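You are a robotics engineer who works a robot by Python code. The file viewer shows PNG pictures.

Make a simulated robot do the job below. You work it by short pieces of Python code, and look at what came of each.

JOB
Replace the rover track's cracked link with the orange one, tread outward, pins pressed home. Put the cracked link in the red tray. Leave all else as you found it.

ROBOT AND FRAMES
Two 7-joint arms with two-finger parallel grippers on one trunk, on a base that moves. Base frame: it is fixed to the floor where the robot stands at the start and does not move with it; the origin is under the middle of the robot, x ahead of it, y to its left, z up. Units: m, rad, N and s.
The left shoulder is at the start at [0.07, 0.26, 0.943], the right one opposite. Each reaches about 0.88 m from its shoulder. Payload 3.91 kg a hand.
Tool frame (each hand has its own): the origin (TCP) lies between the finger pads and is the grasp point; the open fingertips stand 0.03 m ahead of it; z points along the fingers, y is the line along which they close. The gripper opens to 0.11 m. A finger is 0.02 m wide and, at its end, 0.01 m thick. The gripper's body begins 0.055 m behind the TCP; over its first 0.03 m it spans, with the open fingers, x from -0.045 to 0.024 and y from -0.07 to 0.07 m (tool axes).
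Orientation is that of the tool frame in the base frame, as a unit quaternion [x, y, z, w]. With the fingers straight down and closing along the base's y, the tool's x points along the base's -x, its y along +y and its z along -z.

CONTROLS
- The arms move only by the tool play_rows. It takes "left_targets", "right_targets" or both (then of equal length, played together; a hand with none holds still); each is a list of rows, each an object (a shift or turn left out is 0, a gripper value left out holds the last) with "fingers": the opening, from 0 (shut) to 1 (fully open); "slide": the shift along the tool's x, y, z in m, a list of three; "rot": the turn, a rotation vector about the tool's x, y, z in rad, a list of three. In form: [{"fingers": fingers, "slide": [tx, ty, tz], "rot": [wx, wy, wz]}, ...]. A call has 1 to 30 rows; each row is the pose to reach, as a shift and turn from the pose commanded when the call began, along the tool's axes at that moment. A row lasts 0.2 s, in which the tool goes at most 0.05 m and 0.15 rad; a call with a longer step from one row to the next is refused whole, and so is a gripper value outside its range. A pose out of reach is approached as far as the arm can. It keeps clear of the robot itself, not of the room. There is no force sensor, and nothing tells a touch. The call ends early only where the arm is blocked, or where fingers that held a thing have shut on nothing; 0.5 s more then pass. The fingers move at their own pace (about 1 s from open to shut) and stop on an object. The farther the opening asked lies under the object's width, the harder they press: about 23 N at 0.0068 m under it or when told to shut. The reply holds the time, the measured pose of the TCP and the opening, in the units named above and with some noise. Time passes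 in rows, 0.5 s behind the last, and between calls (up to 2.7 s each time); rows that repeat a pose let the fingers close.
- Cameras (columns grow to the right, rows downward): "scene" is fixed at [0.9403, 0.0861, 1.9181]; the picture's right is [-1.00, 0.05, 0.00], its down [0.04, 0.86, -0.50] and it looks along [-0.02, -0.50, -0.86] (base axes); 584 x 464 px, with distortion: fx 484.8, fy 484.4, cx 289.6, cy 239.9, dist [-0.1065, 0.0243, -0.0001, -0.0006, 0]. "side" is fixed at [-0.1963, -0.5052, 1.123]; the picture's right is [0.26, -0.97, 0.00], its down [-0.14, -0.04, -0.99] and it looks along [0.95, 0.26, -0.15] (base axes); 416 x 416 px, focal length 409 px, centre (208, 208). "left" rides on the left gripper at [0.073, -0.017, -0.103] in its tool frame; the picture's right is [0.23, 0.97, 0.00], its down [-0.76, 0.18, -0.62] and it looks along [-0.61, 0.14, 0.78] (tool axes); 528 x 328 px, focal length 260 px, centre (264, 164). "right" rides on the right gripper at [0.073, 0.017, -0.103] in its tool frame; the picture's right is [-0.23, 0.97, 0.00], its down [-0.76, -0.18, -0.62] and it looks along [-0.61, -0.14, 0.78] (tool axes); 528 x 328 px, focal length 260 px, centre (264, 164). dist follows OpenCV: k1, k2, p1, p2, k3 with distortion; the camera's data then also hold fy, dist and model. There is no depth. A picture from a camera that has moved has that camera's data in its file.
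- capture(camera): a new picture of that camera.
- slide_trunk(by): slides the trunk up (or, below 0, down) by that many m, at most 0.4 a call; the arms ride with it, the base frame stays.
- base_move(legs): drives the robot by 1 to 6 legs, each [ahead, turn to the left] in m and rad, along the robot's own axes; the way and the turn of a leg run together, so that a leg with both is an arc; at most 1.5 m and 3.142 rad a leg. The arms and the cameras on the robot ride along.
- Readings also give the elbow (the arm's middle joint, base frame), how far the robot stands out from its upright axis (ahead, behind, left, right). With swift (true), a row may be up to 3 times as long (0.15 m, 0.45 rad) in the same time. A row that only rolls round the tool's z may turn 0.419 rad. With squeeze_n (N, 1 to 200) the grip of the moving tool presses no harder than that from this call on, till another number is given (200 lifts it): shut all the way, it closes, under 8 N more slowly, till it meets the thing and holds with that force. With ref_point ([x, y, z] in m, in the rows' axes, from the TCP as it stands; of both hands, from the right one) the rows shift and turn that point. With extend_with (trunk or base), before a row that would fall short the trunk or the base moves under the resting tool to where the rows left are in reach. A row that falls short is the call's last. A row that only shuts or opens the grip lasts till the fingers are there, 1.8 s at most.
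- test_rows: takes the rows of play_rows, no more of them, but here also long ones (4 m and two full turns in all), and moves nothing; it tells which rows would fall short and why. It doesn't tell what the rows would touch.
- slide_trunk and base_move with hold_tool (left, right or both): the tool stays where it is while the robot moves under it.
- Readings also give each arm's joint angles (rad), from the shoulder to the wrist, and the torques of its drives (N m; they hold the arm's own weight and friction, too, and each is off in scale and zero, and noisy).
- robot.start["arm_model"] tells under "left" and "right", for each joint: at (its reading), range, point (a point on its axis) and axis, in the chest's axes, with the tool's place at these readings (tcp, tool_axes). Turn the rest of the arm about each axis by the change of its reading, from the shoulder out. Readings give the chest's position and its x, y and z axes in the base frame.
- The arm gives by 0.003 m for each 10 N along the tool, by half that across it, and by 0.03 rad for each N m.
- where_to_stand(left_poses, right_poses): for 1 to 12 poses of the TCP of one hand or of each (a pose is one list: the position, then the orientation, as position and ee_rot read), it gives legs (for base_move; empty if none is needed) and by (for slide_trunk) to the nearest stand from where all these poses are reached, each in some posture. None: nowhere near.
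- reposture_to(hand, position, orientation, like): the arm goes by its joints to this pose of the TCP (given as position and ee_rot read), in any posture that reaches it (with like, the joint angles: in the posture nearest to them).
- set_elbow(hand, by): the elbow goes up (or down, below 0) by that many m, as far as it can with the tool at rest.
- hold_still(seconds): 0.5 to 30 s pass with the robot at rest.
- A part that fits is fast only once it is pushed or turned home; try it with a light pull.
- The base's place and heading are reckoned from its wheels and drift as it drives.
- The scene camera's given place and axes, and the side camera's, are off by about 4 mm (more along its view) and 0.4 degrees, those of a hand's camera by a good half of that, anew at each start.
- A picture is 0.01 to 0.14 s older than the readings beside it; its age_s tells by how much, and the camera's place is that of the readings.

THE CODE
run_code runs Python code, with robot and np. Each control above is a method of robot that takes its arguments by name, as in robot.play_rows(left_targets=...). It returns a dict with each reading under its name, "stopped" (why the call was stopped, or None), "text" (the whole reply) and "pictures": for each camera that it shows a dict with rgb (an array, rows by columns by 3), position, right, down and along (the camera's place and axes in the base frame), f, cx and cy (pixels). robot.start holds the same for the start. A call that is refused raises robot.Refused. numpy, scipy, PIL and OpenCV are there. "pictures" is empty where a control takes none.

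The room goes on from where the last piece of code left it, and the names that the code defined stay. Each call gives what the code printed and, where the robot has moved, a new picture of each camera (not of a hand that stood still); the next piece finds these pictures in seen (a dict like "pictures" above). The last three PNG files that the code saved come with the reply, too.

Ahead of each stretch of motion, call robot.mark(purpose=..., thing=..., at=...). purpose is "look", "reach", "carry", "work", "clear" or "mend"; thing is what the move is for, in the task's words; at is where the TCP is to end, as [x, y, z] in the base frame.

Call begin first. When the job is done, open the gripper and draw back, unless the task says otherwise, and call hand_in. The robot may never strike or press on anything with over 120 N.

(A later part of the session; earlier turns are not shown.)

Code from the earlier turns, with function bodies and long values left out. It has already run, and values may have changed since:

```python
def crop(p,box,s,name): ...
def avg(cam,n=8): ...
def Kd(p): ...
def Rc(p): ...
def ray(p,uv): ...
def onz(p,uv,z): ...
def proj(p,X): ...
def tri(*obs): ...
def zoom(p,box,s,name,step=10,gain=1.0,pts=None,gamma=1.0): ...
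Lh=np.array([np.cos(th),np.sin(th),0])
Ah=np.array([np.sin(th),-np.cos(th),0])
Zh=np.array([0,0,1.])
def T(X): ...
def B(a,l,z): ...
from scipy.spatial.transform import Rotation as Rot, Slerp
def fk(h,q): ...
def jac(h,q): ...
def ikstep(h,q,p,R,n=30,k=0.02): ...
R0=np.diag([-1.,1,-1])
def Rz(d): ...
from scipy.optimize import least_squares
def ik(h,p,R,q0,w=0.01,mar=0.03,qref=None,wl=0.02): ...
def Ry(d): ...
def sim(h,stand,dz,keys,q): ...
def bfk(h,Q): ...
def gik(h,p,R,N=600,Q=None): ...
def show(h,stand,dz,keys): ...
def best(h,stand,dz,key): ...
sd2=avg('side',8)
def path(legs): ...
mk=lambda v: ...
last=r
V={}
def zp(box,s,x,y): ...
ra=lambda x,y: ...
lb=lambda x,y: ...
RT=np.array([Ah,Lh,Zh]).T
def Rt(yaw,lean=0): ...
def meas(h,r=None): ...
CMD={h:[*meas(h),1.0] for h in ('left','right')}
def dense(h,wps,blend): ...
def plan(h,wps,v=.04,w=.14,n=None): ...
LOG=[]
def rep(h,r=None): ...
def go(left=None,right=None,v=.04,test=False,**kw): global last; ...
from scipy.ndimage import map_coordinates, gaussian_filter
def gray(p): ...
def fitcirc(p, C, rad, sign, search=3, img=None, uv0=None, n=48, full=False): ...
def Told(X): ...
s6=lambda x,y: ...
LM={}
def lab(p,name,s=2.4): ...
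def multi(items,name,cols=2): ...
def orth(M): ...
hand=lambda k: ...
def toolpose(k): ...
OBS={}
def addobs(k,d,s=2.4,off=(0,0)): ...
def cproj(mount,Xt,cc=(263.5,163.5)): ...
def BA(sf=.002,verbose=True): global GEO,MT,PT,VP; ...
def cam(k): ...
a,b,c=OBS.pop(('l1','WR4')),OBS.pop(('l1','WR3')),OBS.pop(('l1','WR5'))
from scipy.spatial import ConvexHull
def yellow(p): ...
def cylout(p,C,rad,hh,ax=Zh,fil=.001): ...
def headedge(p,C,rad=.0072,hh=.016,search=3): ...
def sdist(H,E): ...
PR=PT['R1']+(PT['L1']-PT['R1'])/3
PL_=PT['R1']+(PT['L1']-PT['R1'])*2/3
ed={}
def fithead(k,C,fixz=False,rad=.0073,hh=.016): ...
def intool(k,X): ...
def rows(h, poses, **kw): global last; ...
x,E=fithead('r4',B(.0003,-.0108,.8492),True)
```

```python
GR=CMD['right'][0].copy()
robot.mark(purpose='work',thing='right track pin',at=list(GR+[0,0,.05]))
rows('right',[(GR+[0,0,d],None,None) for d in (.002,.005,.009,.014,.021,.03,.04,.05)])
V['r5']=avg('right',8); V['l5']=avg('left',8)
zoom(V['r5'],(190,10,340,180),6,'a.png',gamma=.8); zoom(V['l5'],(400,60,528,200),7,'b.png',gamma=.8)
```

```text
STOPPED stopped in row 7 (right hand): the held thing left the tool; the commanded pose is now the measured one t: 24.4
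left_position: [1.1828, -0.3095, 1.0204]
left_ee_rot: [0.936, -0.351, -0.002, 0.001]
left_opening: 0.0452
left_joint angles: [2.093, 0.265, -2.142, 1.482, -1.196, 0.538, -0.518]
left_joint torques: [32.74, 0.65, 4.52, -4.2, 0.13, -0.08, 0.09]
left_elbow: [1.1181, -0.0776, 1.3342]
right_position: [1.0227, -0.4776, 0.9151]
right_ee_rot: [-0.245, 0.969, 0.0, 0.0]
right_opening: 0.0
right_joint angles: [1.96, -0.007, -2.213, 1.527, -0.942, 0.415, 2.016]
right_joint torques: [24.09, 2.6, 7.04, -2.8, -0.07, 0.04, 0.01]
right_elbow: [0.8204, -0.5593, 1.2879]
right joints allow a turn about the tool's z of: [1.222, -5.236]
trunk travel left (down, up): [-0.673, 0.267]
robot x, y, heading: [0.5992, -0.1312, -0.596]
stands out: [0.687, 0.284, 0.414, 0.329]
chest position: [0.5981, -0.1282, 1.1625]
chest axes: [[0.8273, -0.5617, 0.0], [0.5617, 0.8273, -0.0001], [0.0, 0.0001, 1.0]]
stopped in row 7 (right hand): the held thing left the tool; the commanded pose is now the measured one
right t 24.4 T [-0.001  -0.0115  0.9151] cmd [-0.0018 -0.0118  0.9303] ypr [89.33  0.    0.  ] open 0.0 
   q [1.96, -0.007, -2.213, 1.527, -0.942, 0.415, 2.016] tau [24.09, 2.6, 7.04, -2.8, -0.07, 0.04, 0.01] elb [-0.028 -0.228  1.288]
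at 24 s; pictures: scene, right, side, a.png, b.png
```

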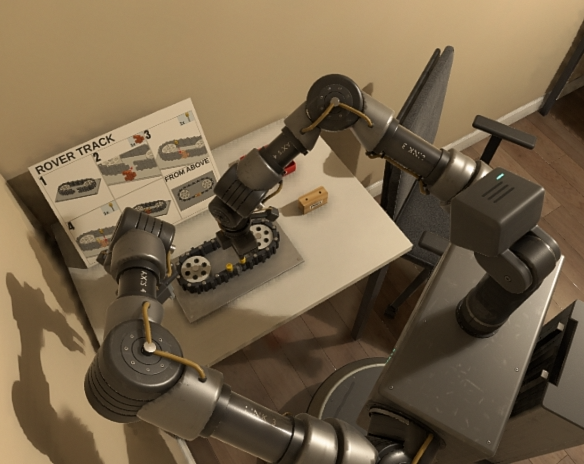

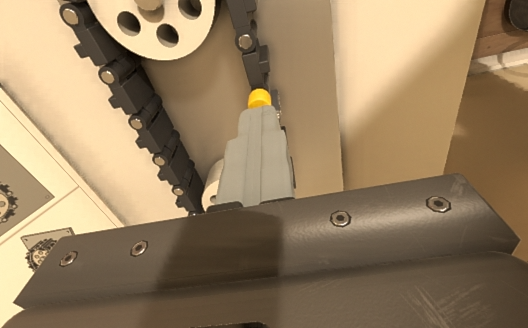

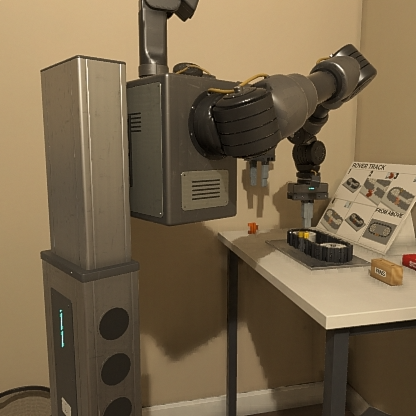

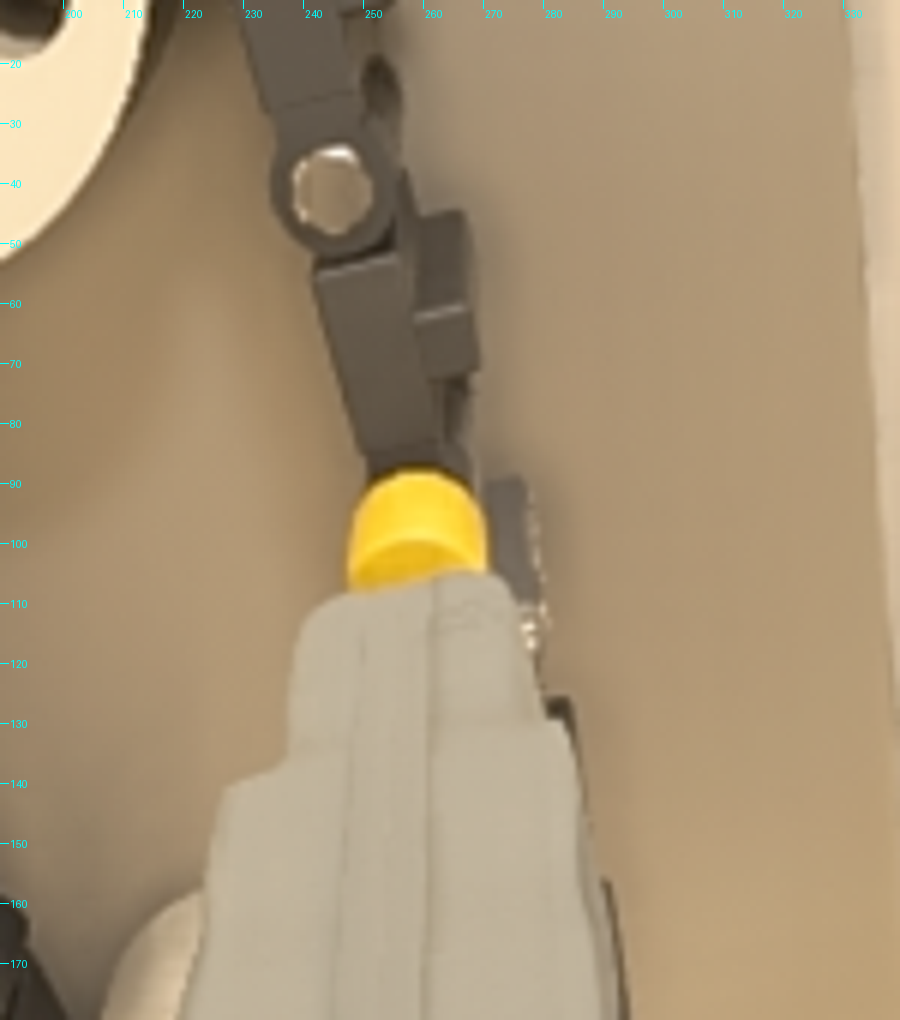

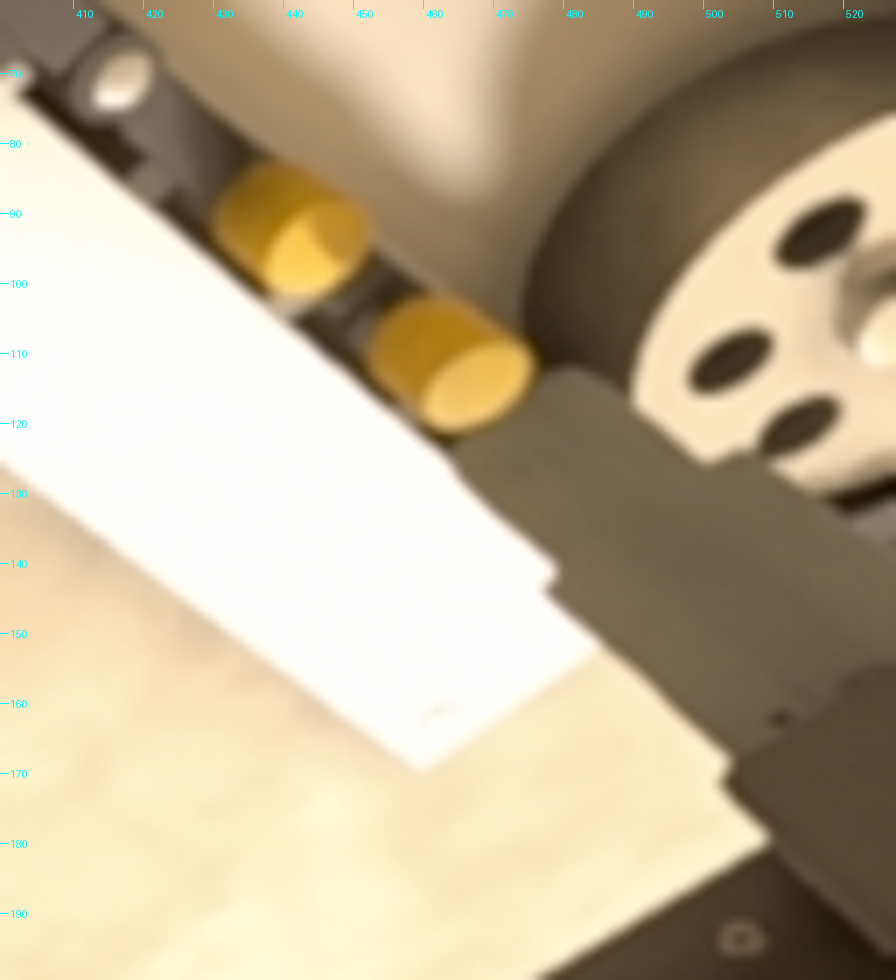

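```python
def locate(k,names,search=3,verbose=True):
    # pose of a view from known landmarks
    VP.pop(k,None); p0,R0_=toolpose(k); h=hand(k)
    for it in range(2):
        c=cam(k); U=[];Sg=[]
        for n in names:
            uv,r_,e=fitcirc(c,PT[n],LM[n][1],LM[n][2],search=search if it==0 else 1.5); U.append(uv); Sg.append(.15 if n[0] in 'WH' else .3); OBS[k,n]=(uv,.25 if n[0] in 'WH' else .5)
        U=np.array(U);Sg=np.array(Sg);X=np.array([PT[n] for n in names])
        f=lambda d:np.r_[((cproj(MT[h],(X-p0-d[:3])@(Rot.from_rotvec(d[3:]).as_matrix()@R0_))-U)/Sg[:,None]).ravel(),d/([.0007]*3+[.0015]*3)]
        s=least_squares(f,np.zeros(6),x_scale=1e-3,loss='soft_l1',f_scale=2); d=s.x
        VP[k]=(p0+d[:3],Rot.from_rotvec(d[3:]).as_matrix()@R0_)
    if verbose: print(k,'tcp',T(VP[k][0]),'ypr',np.round(Rot.from_matrix(RT.T@VP[k][1]@R0.T).as_euler('ZYX',degrees=True),2),'d',RT.T@d[:3],'res',np.round(np.abs(s.fun[:-6]).max(),1))
for k in ('r3','r4'): locate(k,['R1','R6','R7','R8','R9','WR4','WR5','WR3'])
locate('r5',['R1','R6','R7','R8','R9','WR4','WR5'])
for k in ('l3','l5'): locate(k,['L1','L2','L3','WL1','WL2','WL3']+(['WR3','WR4'] if k=='l5' else []))
x,E=fithead('r3',B(.0003,-.0108,.8492),True); print('before',T(x))
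x,E=fithead('l5',B(.0003,-.0108,.853)); print('R after',T(x))
x,E=fithead('l5',B(.0006,.0251,.849)); print('L after',T(x))
def headz(k,C,it=3):
    p=cam(k); x=np.array(C,float)
    for i in range(it):
        E=headedge(p,x,.0073,.016)
        s=least_squares(lambda y:np.r_[sdist(cylout(p,y,.0073,.016)[1],E),(y-C)@Lh*1e5],x,x_scale=1e-3,loss='soft_l1',f_scale=.3); x=s.x
    return T(x)
print(headz('l5',B(.0003,-.0108,.853)),headz('l1',B(.0003,-.0108,.849)),headz('l5',B(.0006,.0251,.849)),headz('l1',B(.0006,.0251,.849)))
sd5=avg('side',8)
multi([(sd2,(280,215,340,265),9),(sd5,(280,215,340,265),9),(V['l3'],(420,75,500,145),6.7),(V['l4'],(420,75,500,145),6.7)],'a.png')
```

```text
r3 tcp [ 0.0012 -0.0101  0.8809] ypr [89.55  0.08  0.01] d [0.001  0.0001 0.0005] res 1.3
r4 tcp [ 0.0006 -0.0107  0.8807] ypr [89.54  0.11 -0.01] d [0.0004 0.0003 0.0015] res 1.5
r5 tcp [-0.0009 -0.0104  0.9155] ypr [89.54  0.09 -0.07] d [0.0007 0.0001 0.0005] res 0.7
l3 tcp [-0.069   0.2102  1.0208] ypr [-160.17   -0.17    0.02] d [-0.0004  0.0001 -0.0006] res 0.8
l5 tcp [-0.0693  0.21    1.0208] ypr [-160.14   -0.14    0.  ] d [-0.0006 -0.0001 -0.0005] res 1.3
before [ 0.0003 -0.0108  0.8492]
R after [ 0.     -0.0045  0.8607]
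L after [0.0002 0.0258 0.8497]
[ 0.0002 -0.0108  0.8546] [ 0.0001 -0.0108  0.8492] [0.0002 0.0251 0.8489] [0.0004 0.0251 0.8492]
at 24 s; pictures: a.png
```

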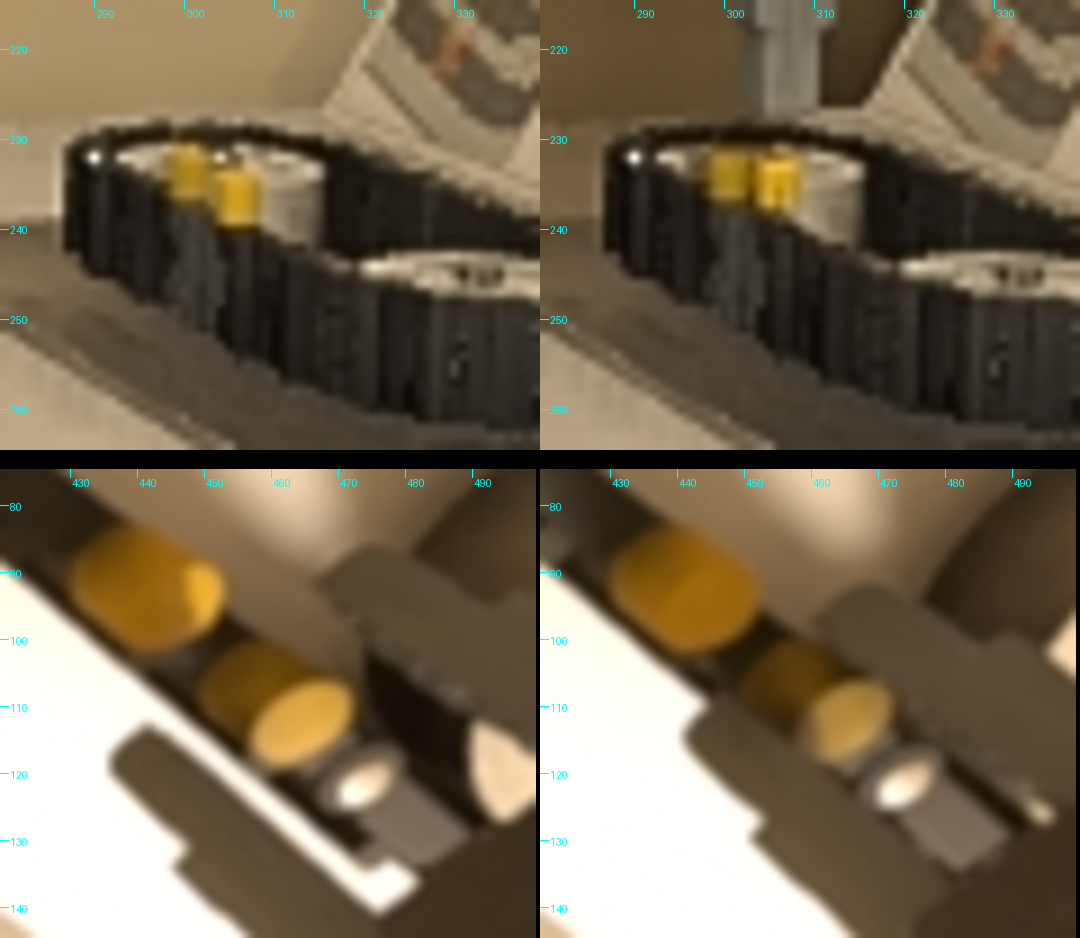

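```python
CMD['right']=[VP['r5'][0].copy(),VP['r5'][1].copy(),0.]
robot.mark(purpose='mend',thing='right track pin',at=list(B(0,-.011,.8805)))
rows('right',[(B(-.0007,-.0108,.912),Rt(89.55),.24),(B(-.0006,-.011,.906),None,None),(B(-.0006,-.0112,.897),None,None),(B(-.0006,-.0113,.887),None,None),(B(-.0006,-.0113,.8803),None,None)])
V['r6']=avg('right',8); RN=['R1','R6','R7','R8','R9','WR4','WR5','WR3']; locate('r6',RN)
x,E=fithead('r6',B(.0003,-.0108,.8546),True); print(T(x),'in tool',intool('r6',x),headz('r6',B(.0003,-.0108,.8546)))
zoom(V['r6'],(190,30,340,200),6,'a.png',gamma=.8)
```

```text
right t 25.8 T [-0.0014 -0.0116  0.8786] cmd [-0.0006 -0.0113  0.8803] ypr [89.55  0.    0.  ] open 0.0261 
   q [1.887, -0.012, -2.231, 1.508, -0.927, 0.356, 2.007] tau [23.8, 2.52, 6.92, -2.52, 0.06, -0.07, -0.03] elb [-0.019 -0.227  1.263]
r6 tcp [-0.0011 -0.0112  0.8793] ypr [89.55  0.08 -0.05] d [0.0013 0.0001 0.0007] res 1.7
[ 0.0001 -0.011   0.8546] in tool [-0.0003 -0.0012  0.0247] [ 0.0002 -0.0108  0.8543]
at 26 s; pictures: scene, right, side, a.png
```

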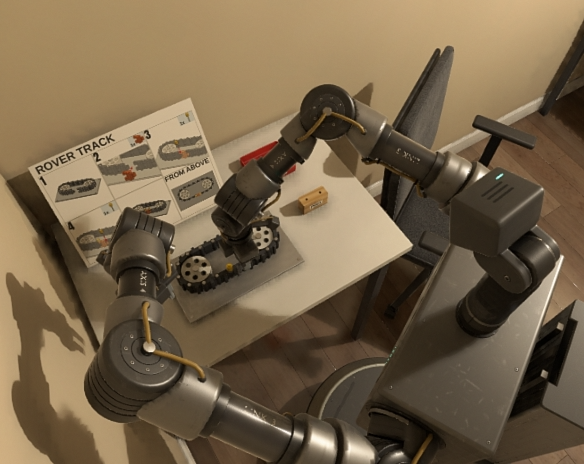

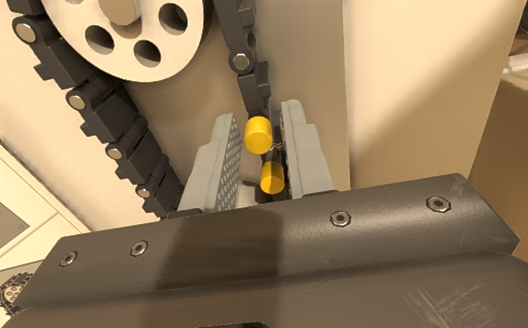

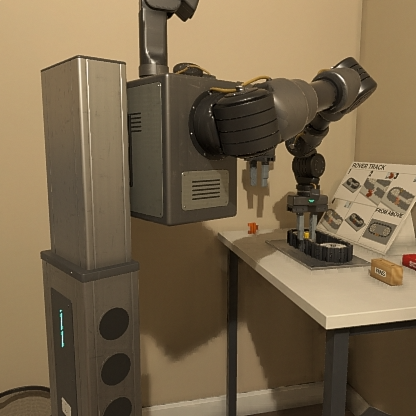

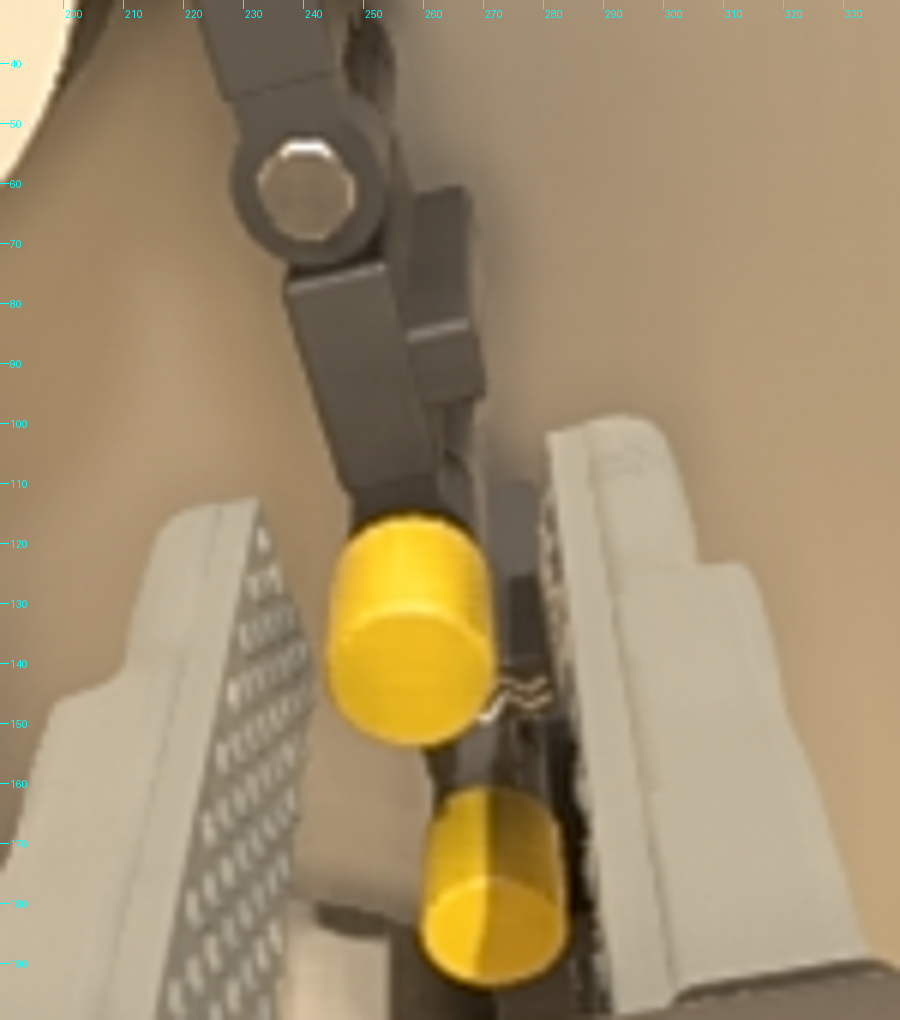

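```python
def d(a=0,l=0,z=0): return a*Ah+l*Lh+z*Zh
GR=CMD['right'][0]+d(.0012,.0002,0)
rows('right',[(GR,None,.19),(None,None,0)])
V['r7']=avg('right',6); locate('r7',RN); V['l7']=avg('left',6)
robot.mark(purpose='work',thing='right track pin',at=list(GR+[0,0,.045]))
rows('right',[(GR+d(z=z),None,None) for z in (.001,.0025,.004,.0055,.007)])
V['r8']=avg('right',6); locate('r8',RN); V['l8']=avg('left',6)
multi([(V['r7'],(220,90,300,170),7),(V['r8'],(220,90,300,170),7),(V['l7'],(420,75,500,145),7),(V['l8'],(420,75,500,145),7)],'a.png')
```

```text
right t 26.5 T [-0.0002 -0.0102  0.8802] cmd [ 0.0006 -0.0111  0.8803] ypr [89.55  0.14 -0.08] open 0.0136 
   q [1.887, -0.014, -2.232, 1.501, -0.927, 0.36, 2.002] tau [23.7, 2.64, 6.86, -2.72, 0.12, -0.09, -0.03] elb [-0.018 -0.225  1.26 ]
r7 tcp [ 0.0001 -0.011   0.8795] ypr [89.56  0.12  0.05] d [0.0004 0.0001 0.0011] res 1.0
right t 27.9 T [ 0.001  -0.0108  0.8846] cmd [ 0.0006 -0.0111  0.8873] ypr [89.55  0.17  0.28] open 0.0136 
   q [1.895, -0.01, -2.225, 1.503, -0.934, 0.37, 2.0] tau [28.04, 3.84, 8.15, -3.92, -0.06, -0.31, -0.03] elb [-0.021 -0.221  1.267]
r8 tcp [ 0.0005 -0.0109  0.8847] ypr [89.54  0.19  0.11] d [ 0.0009 -0.0002  0.0008] res 1.7
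at 28 s; pictures: scene, right, side, a.png
```

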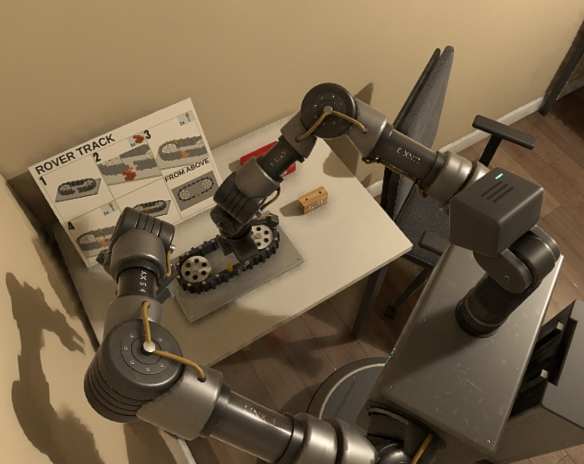

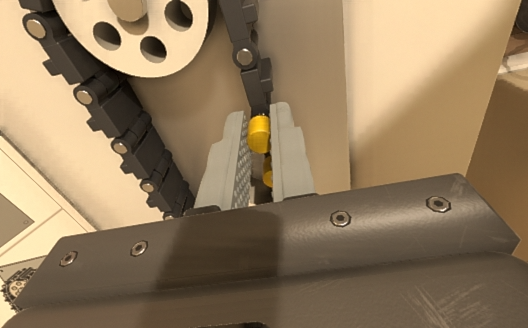

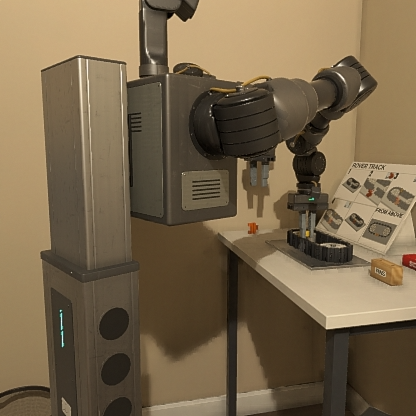

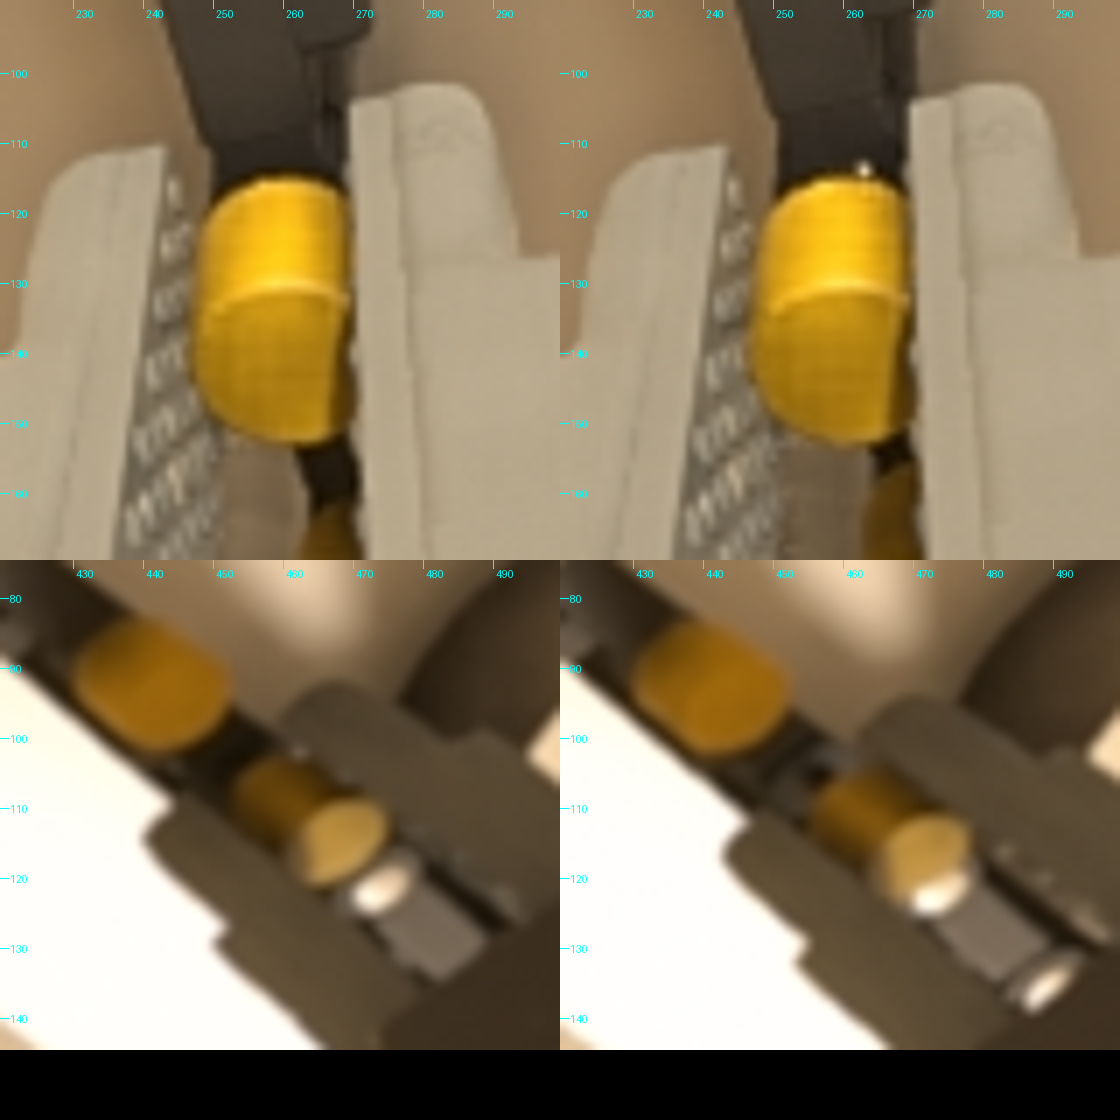

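```python
def force(tau0,h='right',r=None):
    r=r or last; J=jac(h,r[h+'_joint angles']); Cx=np.array(r['chest axes']).T
    p,R,_,_=fk(h,r[h+'_joint angles']); Jp=J[:3]+np.cross(J[3:].T,R[:,2]*.04).T
    w=1/np.array([.45,.4,.15,.15,.08,.08,.05]); dt=np.array(r[h+'_joint torques'])-tau0
    Fc=np.linalg.lstsq(Jp.T*w[:,None],dt*w,rcond=None)[0]; return np.round(RT.T@Cx@Fc,1)
tau0=np.array([23.88,2.6,6.9,-2.7,.04,-.06,0])
print(force(tau0),force(tau0,r=LOG[3][0]))
rows('right',[(GR+d(z=z),None,None) for z in (.009,.011,.013,.015,.017,.019)]); print(force(tau0))
V['r9']=avg('right',6); locate('r9',RN); V['l9']=avg('left',6)
multi([(V['r8'],(220,80,300,160),7),(V['r9'],(220,80,300,160),7),(V['l8'],(420,75,500,145),7),(V['l9'],(420,75,500,145),7)],'a.png')
```

```text
[1.1 0.1 7.8] [ 0.1 -0.5  0.5]
right t 29.5 T [ 0.0006 -0.0104  0.8986] cmd [ 0.0006 -0.0111  0.8993] ypr [89.55  0.19  0.17] open 0.0136 
   q [1.92, -0.005, -2.213, 1.511, -0.948, 0.387, 2.0] tau [24.68, 3.32, 7.23, -3.21, 0.03, -0.19, -0.05] elb [-0.021 -0.224  1.272]
[0.6 0.2 1.9]
r9 tcp [ 0.0006 -0.0108  0.8986] ypr [89.51  0.18  0.13] d [ 0.0006 -0.0011  0.0012] res 1.2
at 30 s; pictures: scene, right, side, a.png
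```

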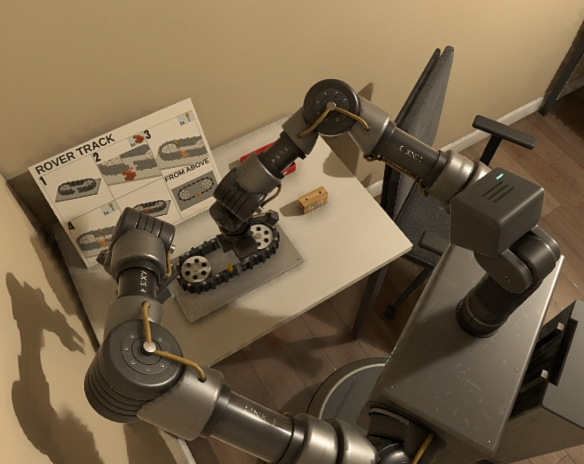

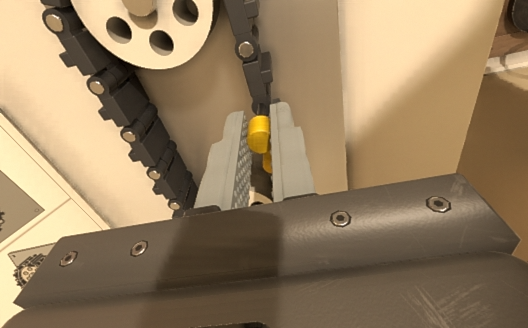

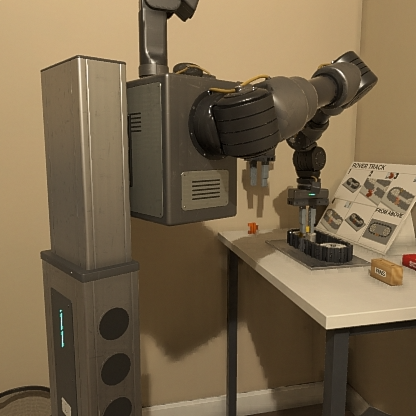

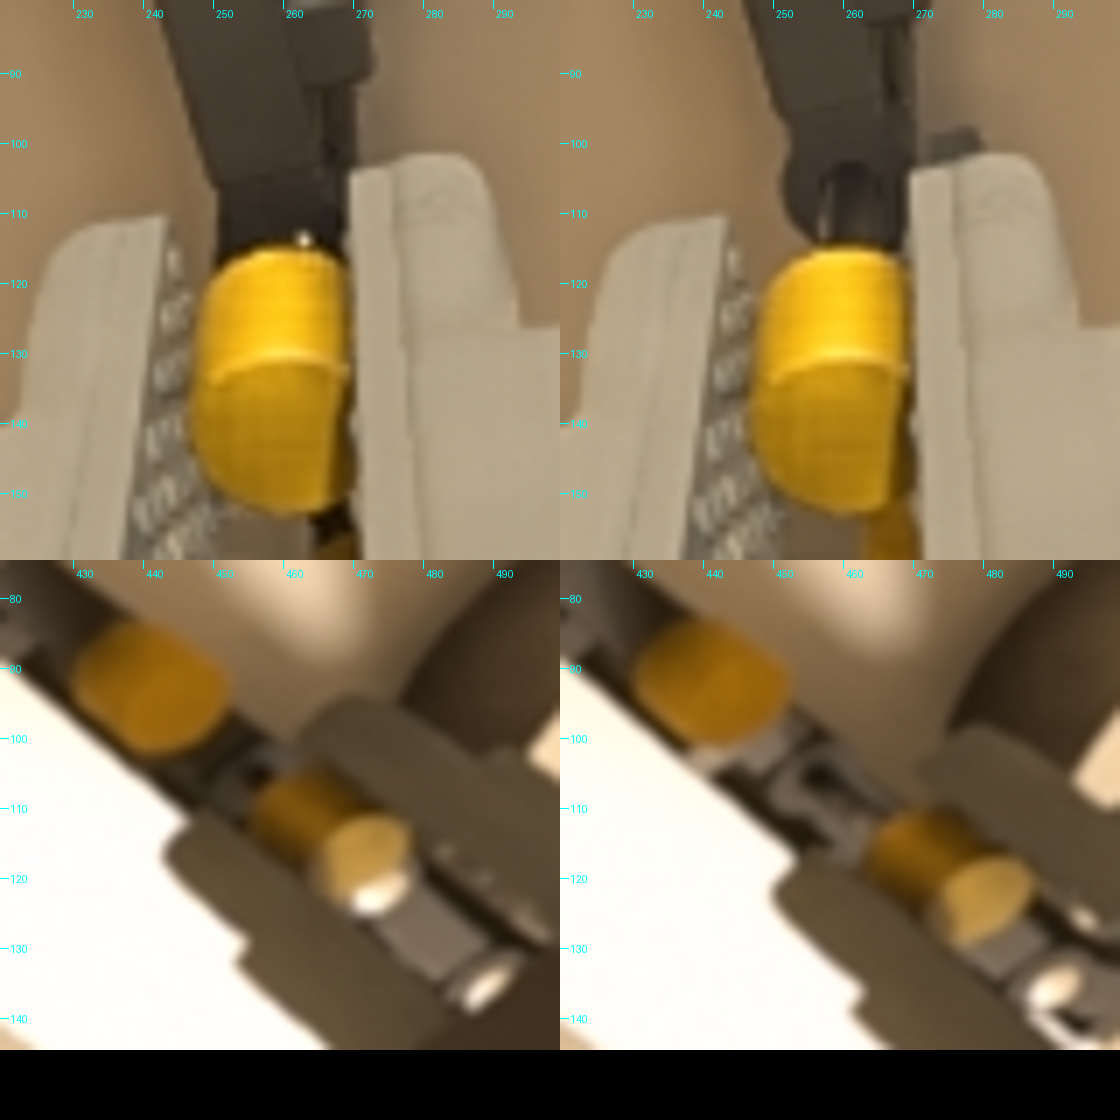

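```python
rows('right',[(GR+d(z=z),None,None) for z in (.022,.027,.033,.039,.044)]); print(force(tau0))
V['r10']=avg('right',10); locate('r10',['R1','R6','R7','R8','R9','WR4','WR5']); V['l10']=avg('left',10); sd10=avg('side',10)
multi([(V['r10'],(230,70,290,130),10,dict(gamma=.6)),(V['l10'],(440,90,500,150),10,dict(gamma=.7)),(sd10,(285,205,325,250),13)],'a.png')
```

```text
right t 31.0 T [ 0.0009 -0.0117  0.9249] cmd [ 0.0006 -0.0111  0.9243] ypr [89.44  0.08  0.14] open 0.0136 
   q [1.979, -0.003, -2.213, 1.527, -0.946, 0.433, 2.011] tau [23.54, 2.81, 6.86, -3.43, -0.05, 0.09, -0.08] elb [-0.026 -0.232  1.297]
[ 0.4 -0.2  1.1]
r10 tcp [ 0.0011 -0.0111  0.9247] ypr [89.57  0.11 -0.  ] d [0.0015 0.0006 0.0008] res 1.1
at 31 s; pictures: scene, right, side, a.png
```

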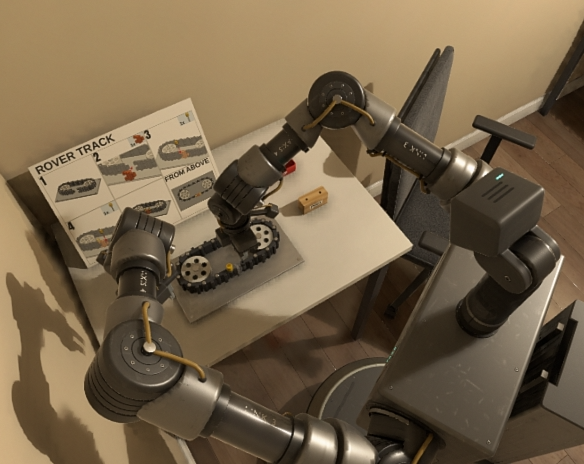

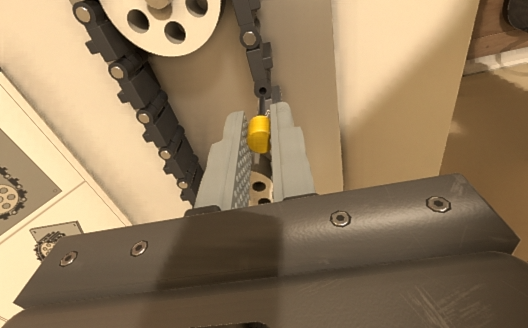

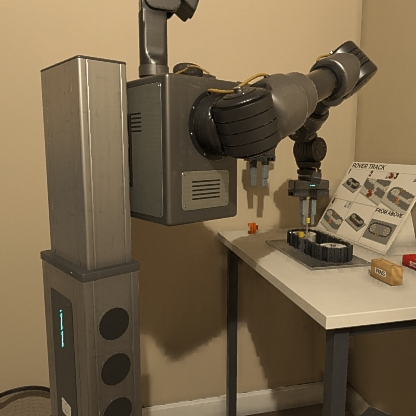

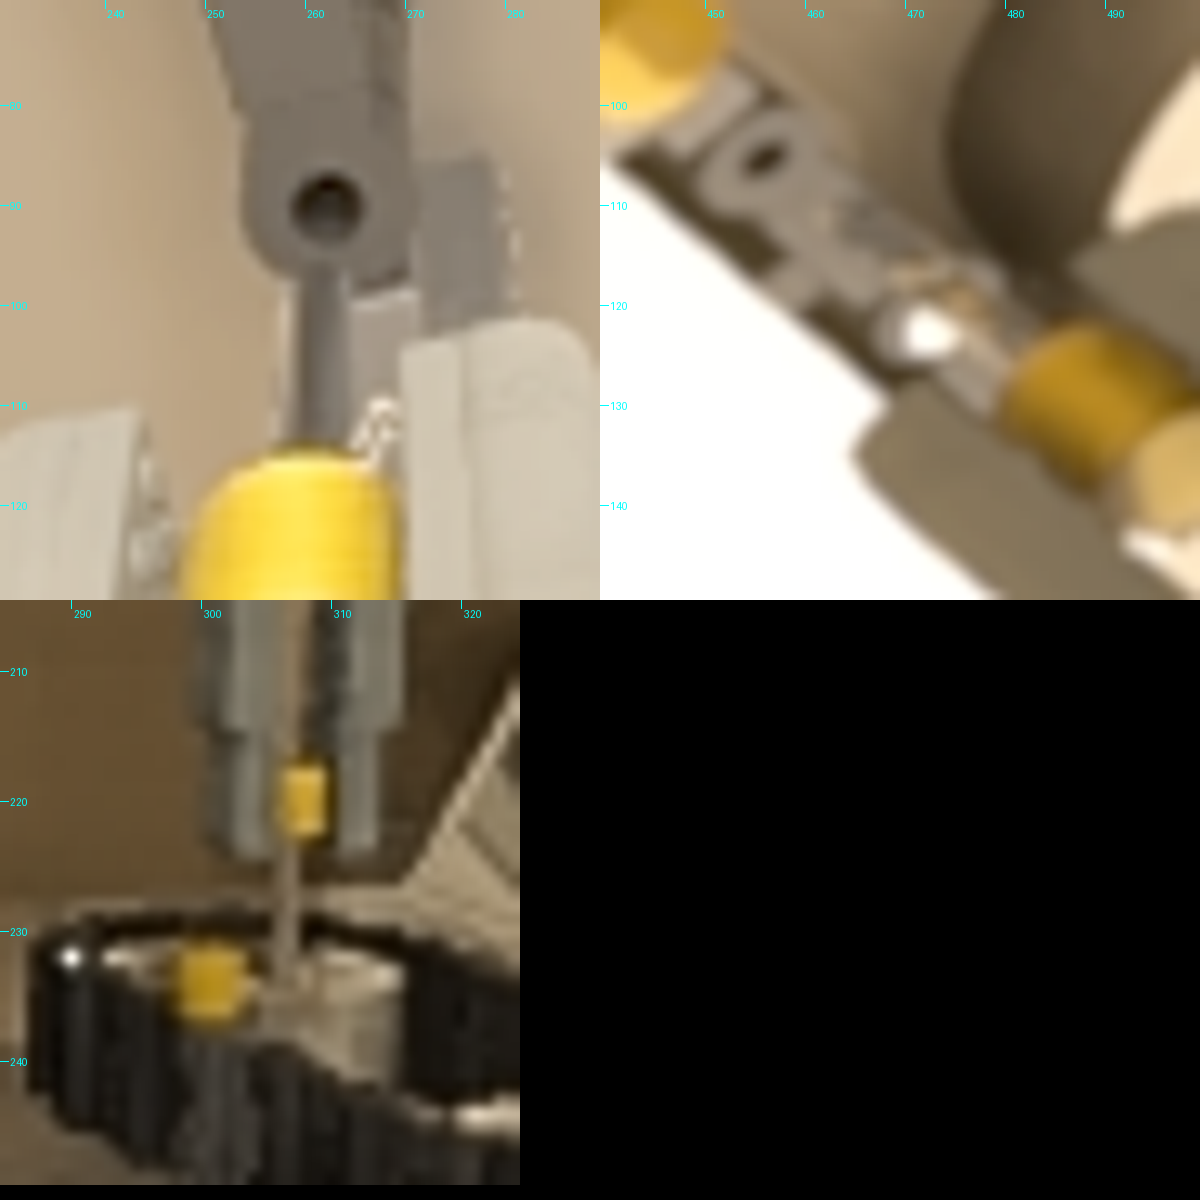

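```python
c=cam('r10'); uv,r_,e=fitcirc(c,B(.0003,-.0108,.8487),.0027,1); print('hole',uv,r_,e,T(onz(c,uv,.8487)))
locate('l10',['L1','L2','L3','WL1','WL2','WL3']); uv2,r2_,e=fitcirc(cam('l10'),B(.0003,-.0108,.8487),.0027,1,search=2); X,e=tri((c,uv),(cam('l10'),uv2)); print(T(X),e); HR=X
for ln in (.032,.035,.038,.041): print(ln,cproj(MT['right'],np.array([[0,0,.025+ln],[.0022,0,.025+ln],[0,.0022,.025+ln],[0,-.0022,.025+ln]])).ravel())
tg=B(.0774,-.2952,.921)
robot.mark(purpose='carry',thing='right track pin',at=list(B(.0774,-.2952,.885)))
go(right=[(B(.012,-.05,.935),),(B(.068,-.26,.935),),(tg,)],v=.04)
V['r11']=avg('right',10)
zoom(V['r11'],(190,30,340,180),7,'a.png')
```

```text
hole [262.2949  90.4475] 0.002636749827861662 0.06710325615312254 [ 0.0003 -0.0107  0.8487]
l10 tcp [-0.0691  0.2101  1.0203] ypr [-160.19   -0.14    0.05] d [ 0.0005  0.0007 -0.0003] res 1.0
[ 0.0004 -0.0105  0.8483] [0.0, 0.0]
0.032 [260.8281 101.4139 260.0344  98.3703 264.0719 100.6986 257.5963 102.1267]
0.035 [260.8645  99.4623 260.0819  96.445  264.0645  98.7531 257.6761 100.169 ]
0.038 [260.8999  97.5627 260.1281  94.5714 264.0573  96.8595 257.7538  98.2633]
0.041 [260.9344  95.7129 260.1731  92.7473 264.0503  95.0157 257.8295  96.4076]
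right t 33.2 T [ 0.0773 -0.2952  0.9182] cmd [ 0.0774 -0.2952  0.921 ] ypr [89.55  0.11  0.03] open 0.0136 
   q [2.021, 0.759, -2.222, 1.946, -1.152, 0.182, 1.595] tau [19.44, -3.73, 8.04, -1.5, -0.1, 0.0, 0.0] elb [ 0.02  -0.51   1.273]
at 33 s; pictures: scene, right, side, a.png
```

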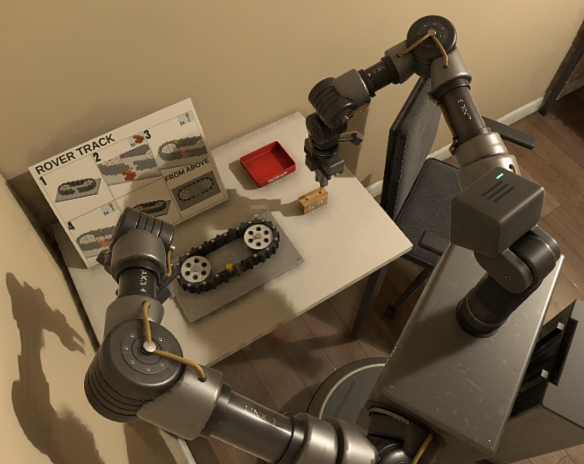

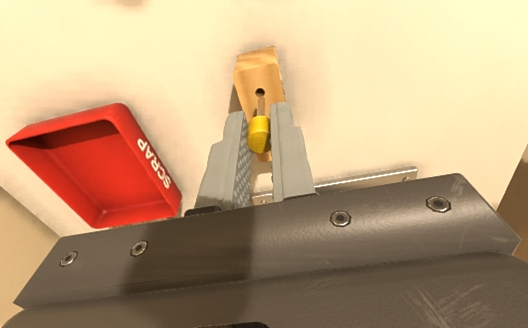

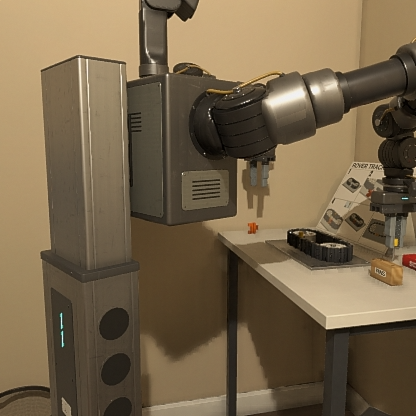

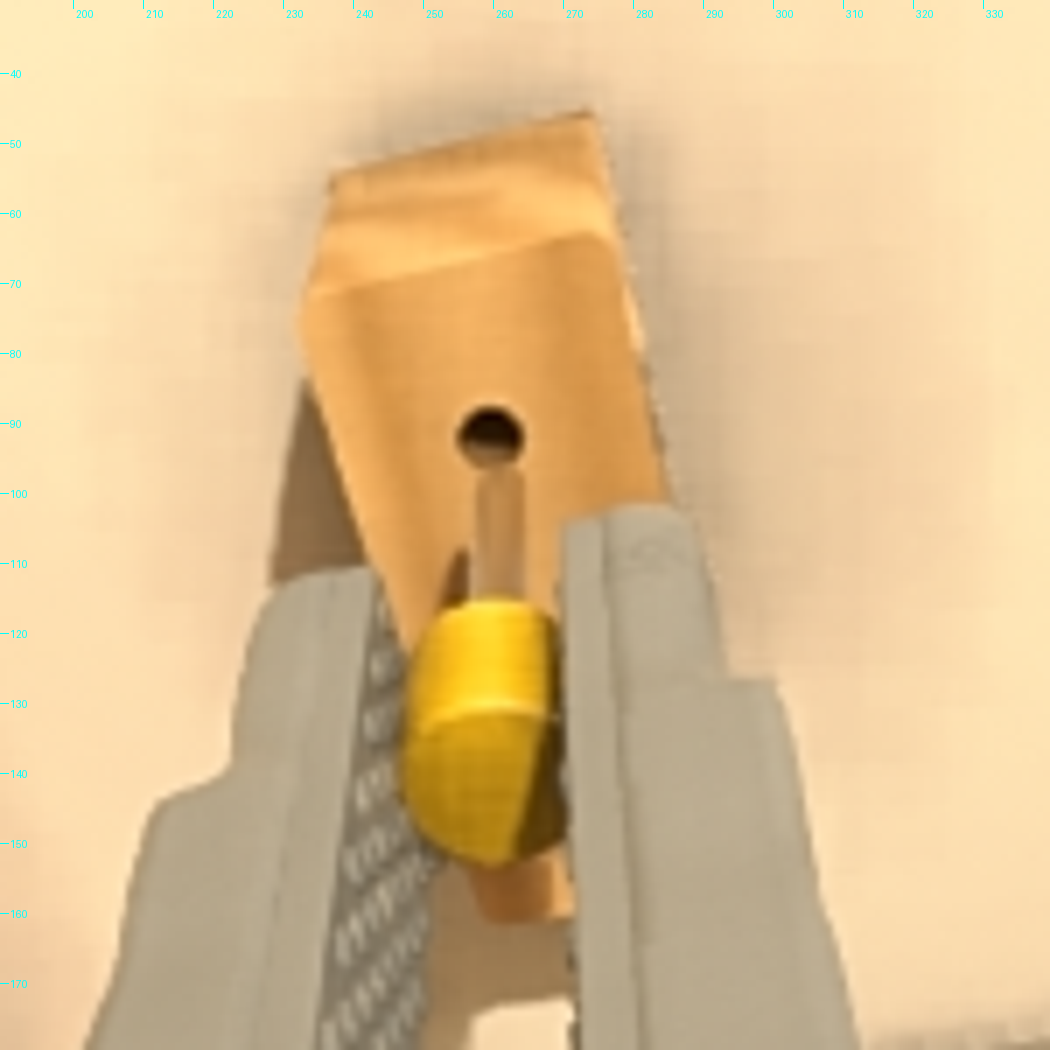

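```python
c=cam('r11'); uv,r_,e=fitcirc(c,PT['H2'],.003,1,uv0=(259.6,91.8)); print(uv,r_,e)
X,e=tri((c,uv),(cam('r0'),OBS['r0','H2'][0])); print(T(X),e,'tool',intool('r11',X),T(toolpose('r11')[0]))
for z in (.843,.845,.847): print(z,intool('r11',onz(c,uv,z)))
sd11=avg('side',10)
multi([(V['r11'],(240,80,280,125),16),(sd11,(375,232,415,277),16)],'a.png')
```

```text
[259.627   92.2248] 0.003282547313686458 0.09446236033657891
[ 0.0781 -0.2952  0.8445] [0.0003, 0.0003] tool [-0.0006 -0.0009  0.0741] [ 0.0771 -0.2957  0.9186]
0.843 [-0.0013 -0.0014  0.0756]
0.845 [-0.0005 -0.0011  0.0736]
0.847 [ 0.0003 -0.0009  0.0716]
at 33 s; pictures: a.png
```

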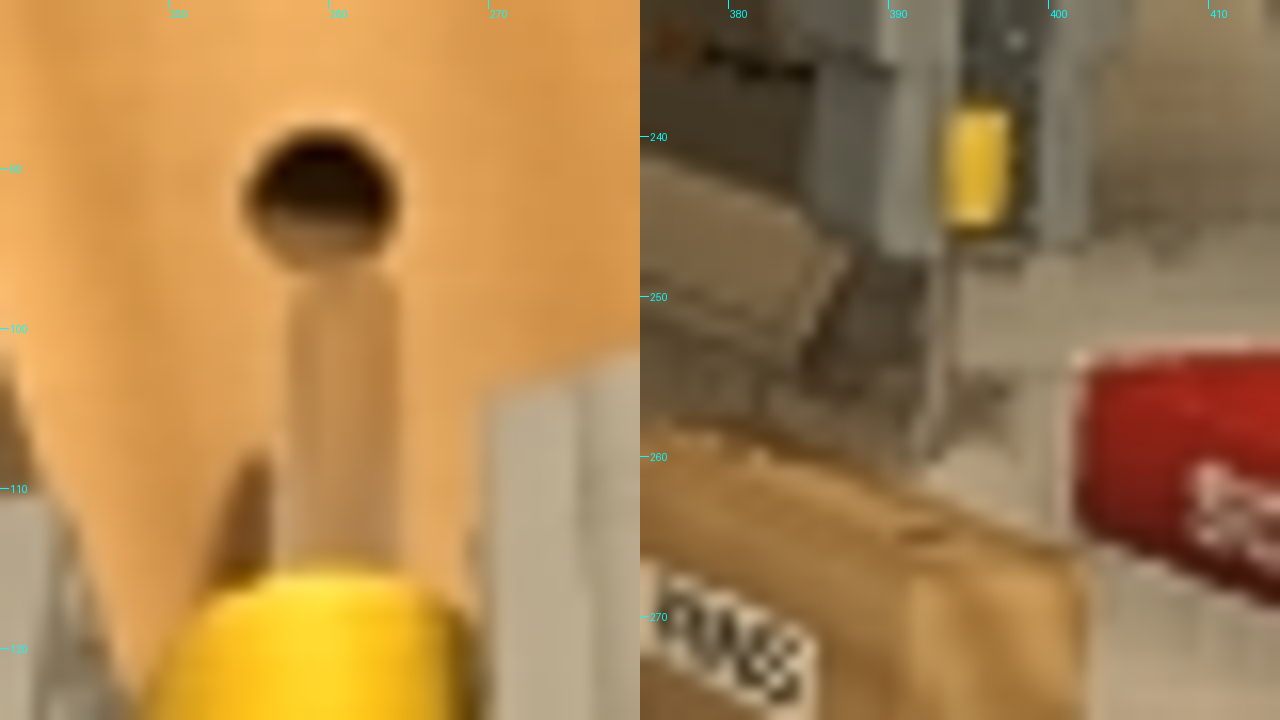

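```python
G2=CMD['right'][0]+d(.001,.0006,0); tau0b=np.array(last['right_joint torques'])
rows('right',[(G2+d(z=-z),None,None) for z in (.002,.006,.010,.014,.019)]); print(force(tau0b))
V['r12']=avg('right',6)
zoom(V['r12'],(220,70,300,160),9,'a.png')
```

```text
right t 34.7 T [ 0.0787 -0.2953  0.9024] cmd [ 0.0784 -0.2946  0.902 ] ypr [89.44  0.11  0.03] open 0.0136 
   q [1.977, 0.756, -2.227, 1.927, -1.131, 0.15, 1.585] tau [19.87, -3.39, 8.19, -0.83, 0.08, -0.09, -0.01] elb [ 0.024 -0.503  1.261]
[-0.5  0.6 -0.2]
at 35 s; pictures: scene, right, side, a.png
```

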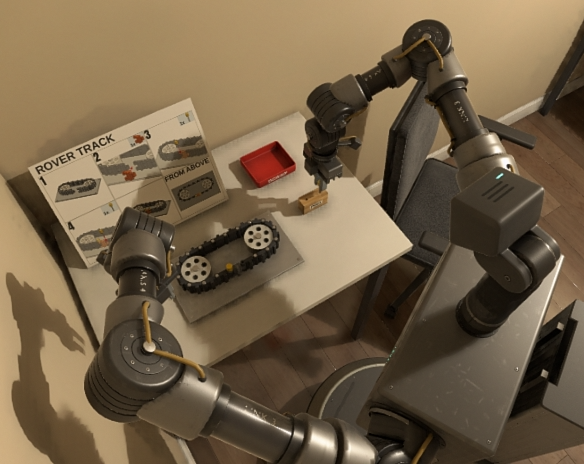

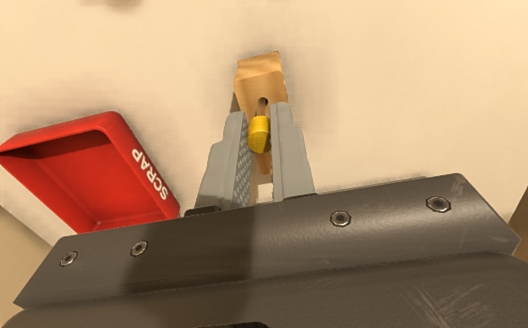

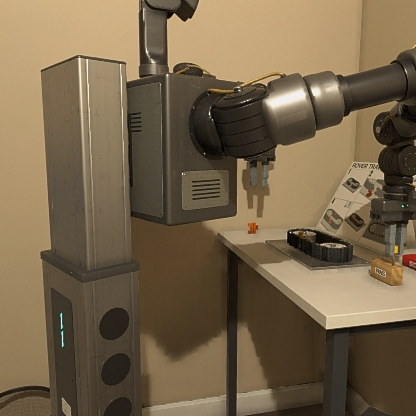

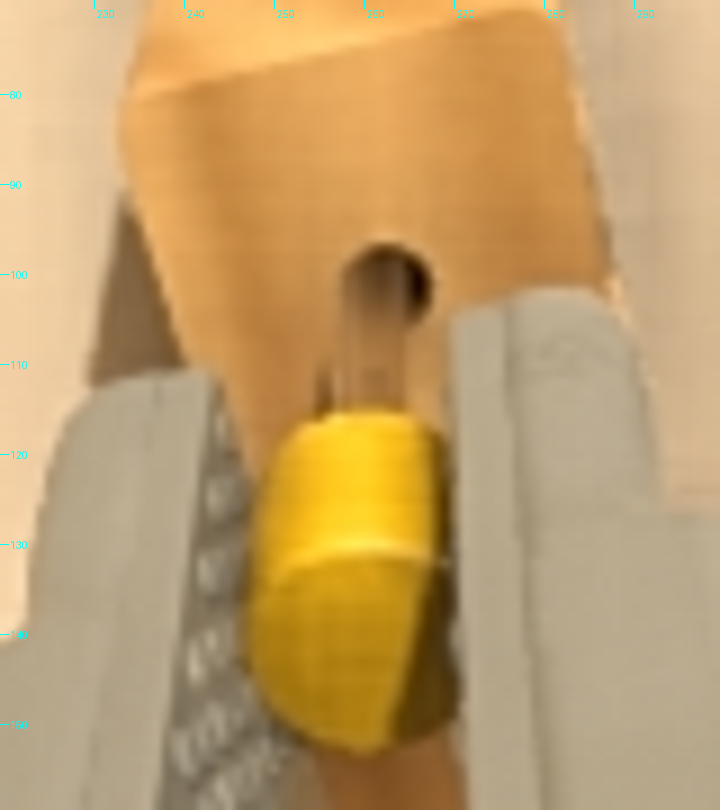

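```python
G2=CMD['right'][0]+d(-.0007,0,0)
rows('right',[(G2+d(z=-z),None,None) for z in (.004,.011,.018,.022,.024)]); print(force(tau0b))
V['r13']=avg('right',6)
zoom(V['r13'],(220,70,300,160),9,'a.png')
```

```text
right t 35.9 T [ 0.0782 -0.2941  0.8769] cmd [ 0.0777 -0.2946  0.878 ] ypr [89.55  0.22  0.06] open 0.0136 
   q [1.881, 0.771, -2.155, 1.909, -1.159, 0.091, 1.567] tau [19.73, -2.63, 8.07, -0.94, 0.09, -0.06, -0.05] elb [ 0.031 -0.503  1.234]
[-0.4  0.5 -0.5]
at 36 s; pictures: scene, right, side, a.png
```

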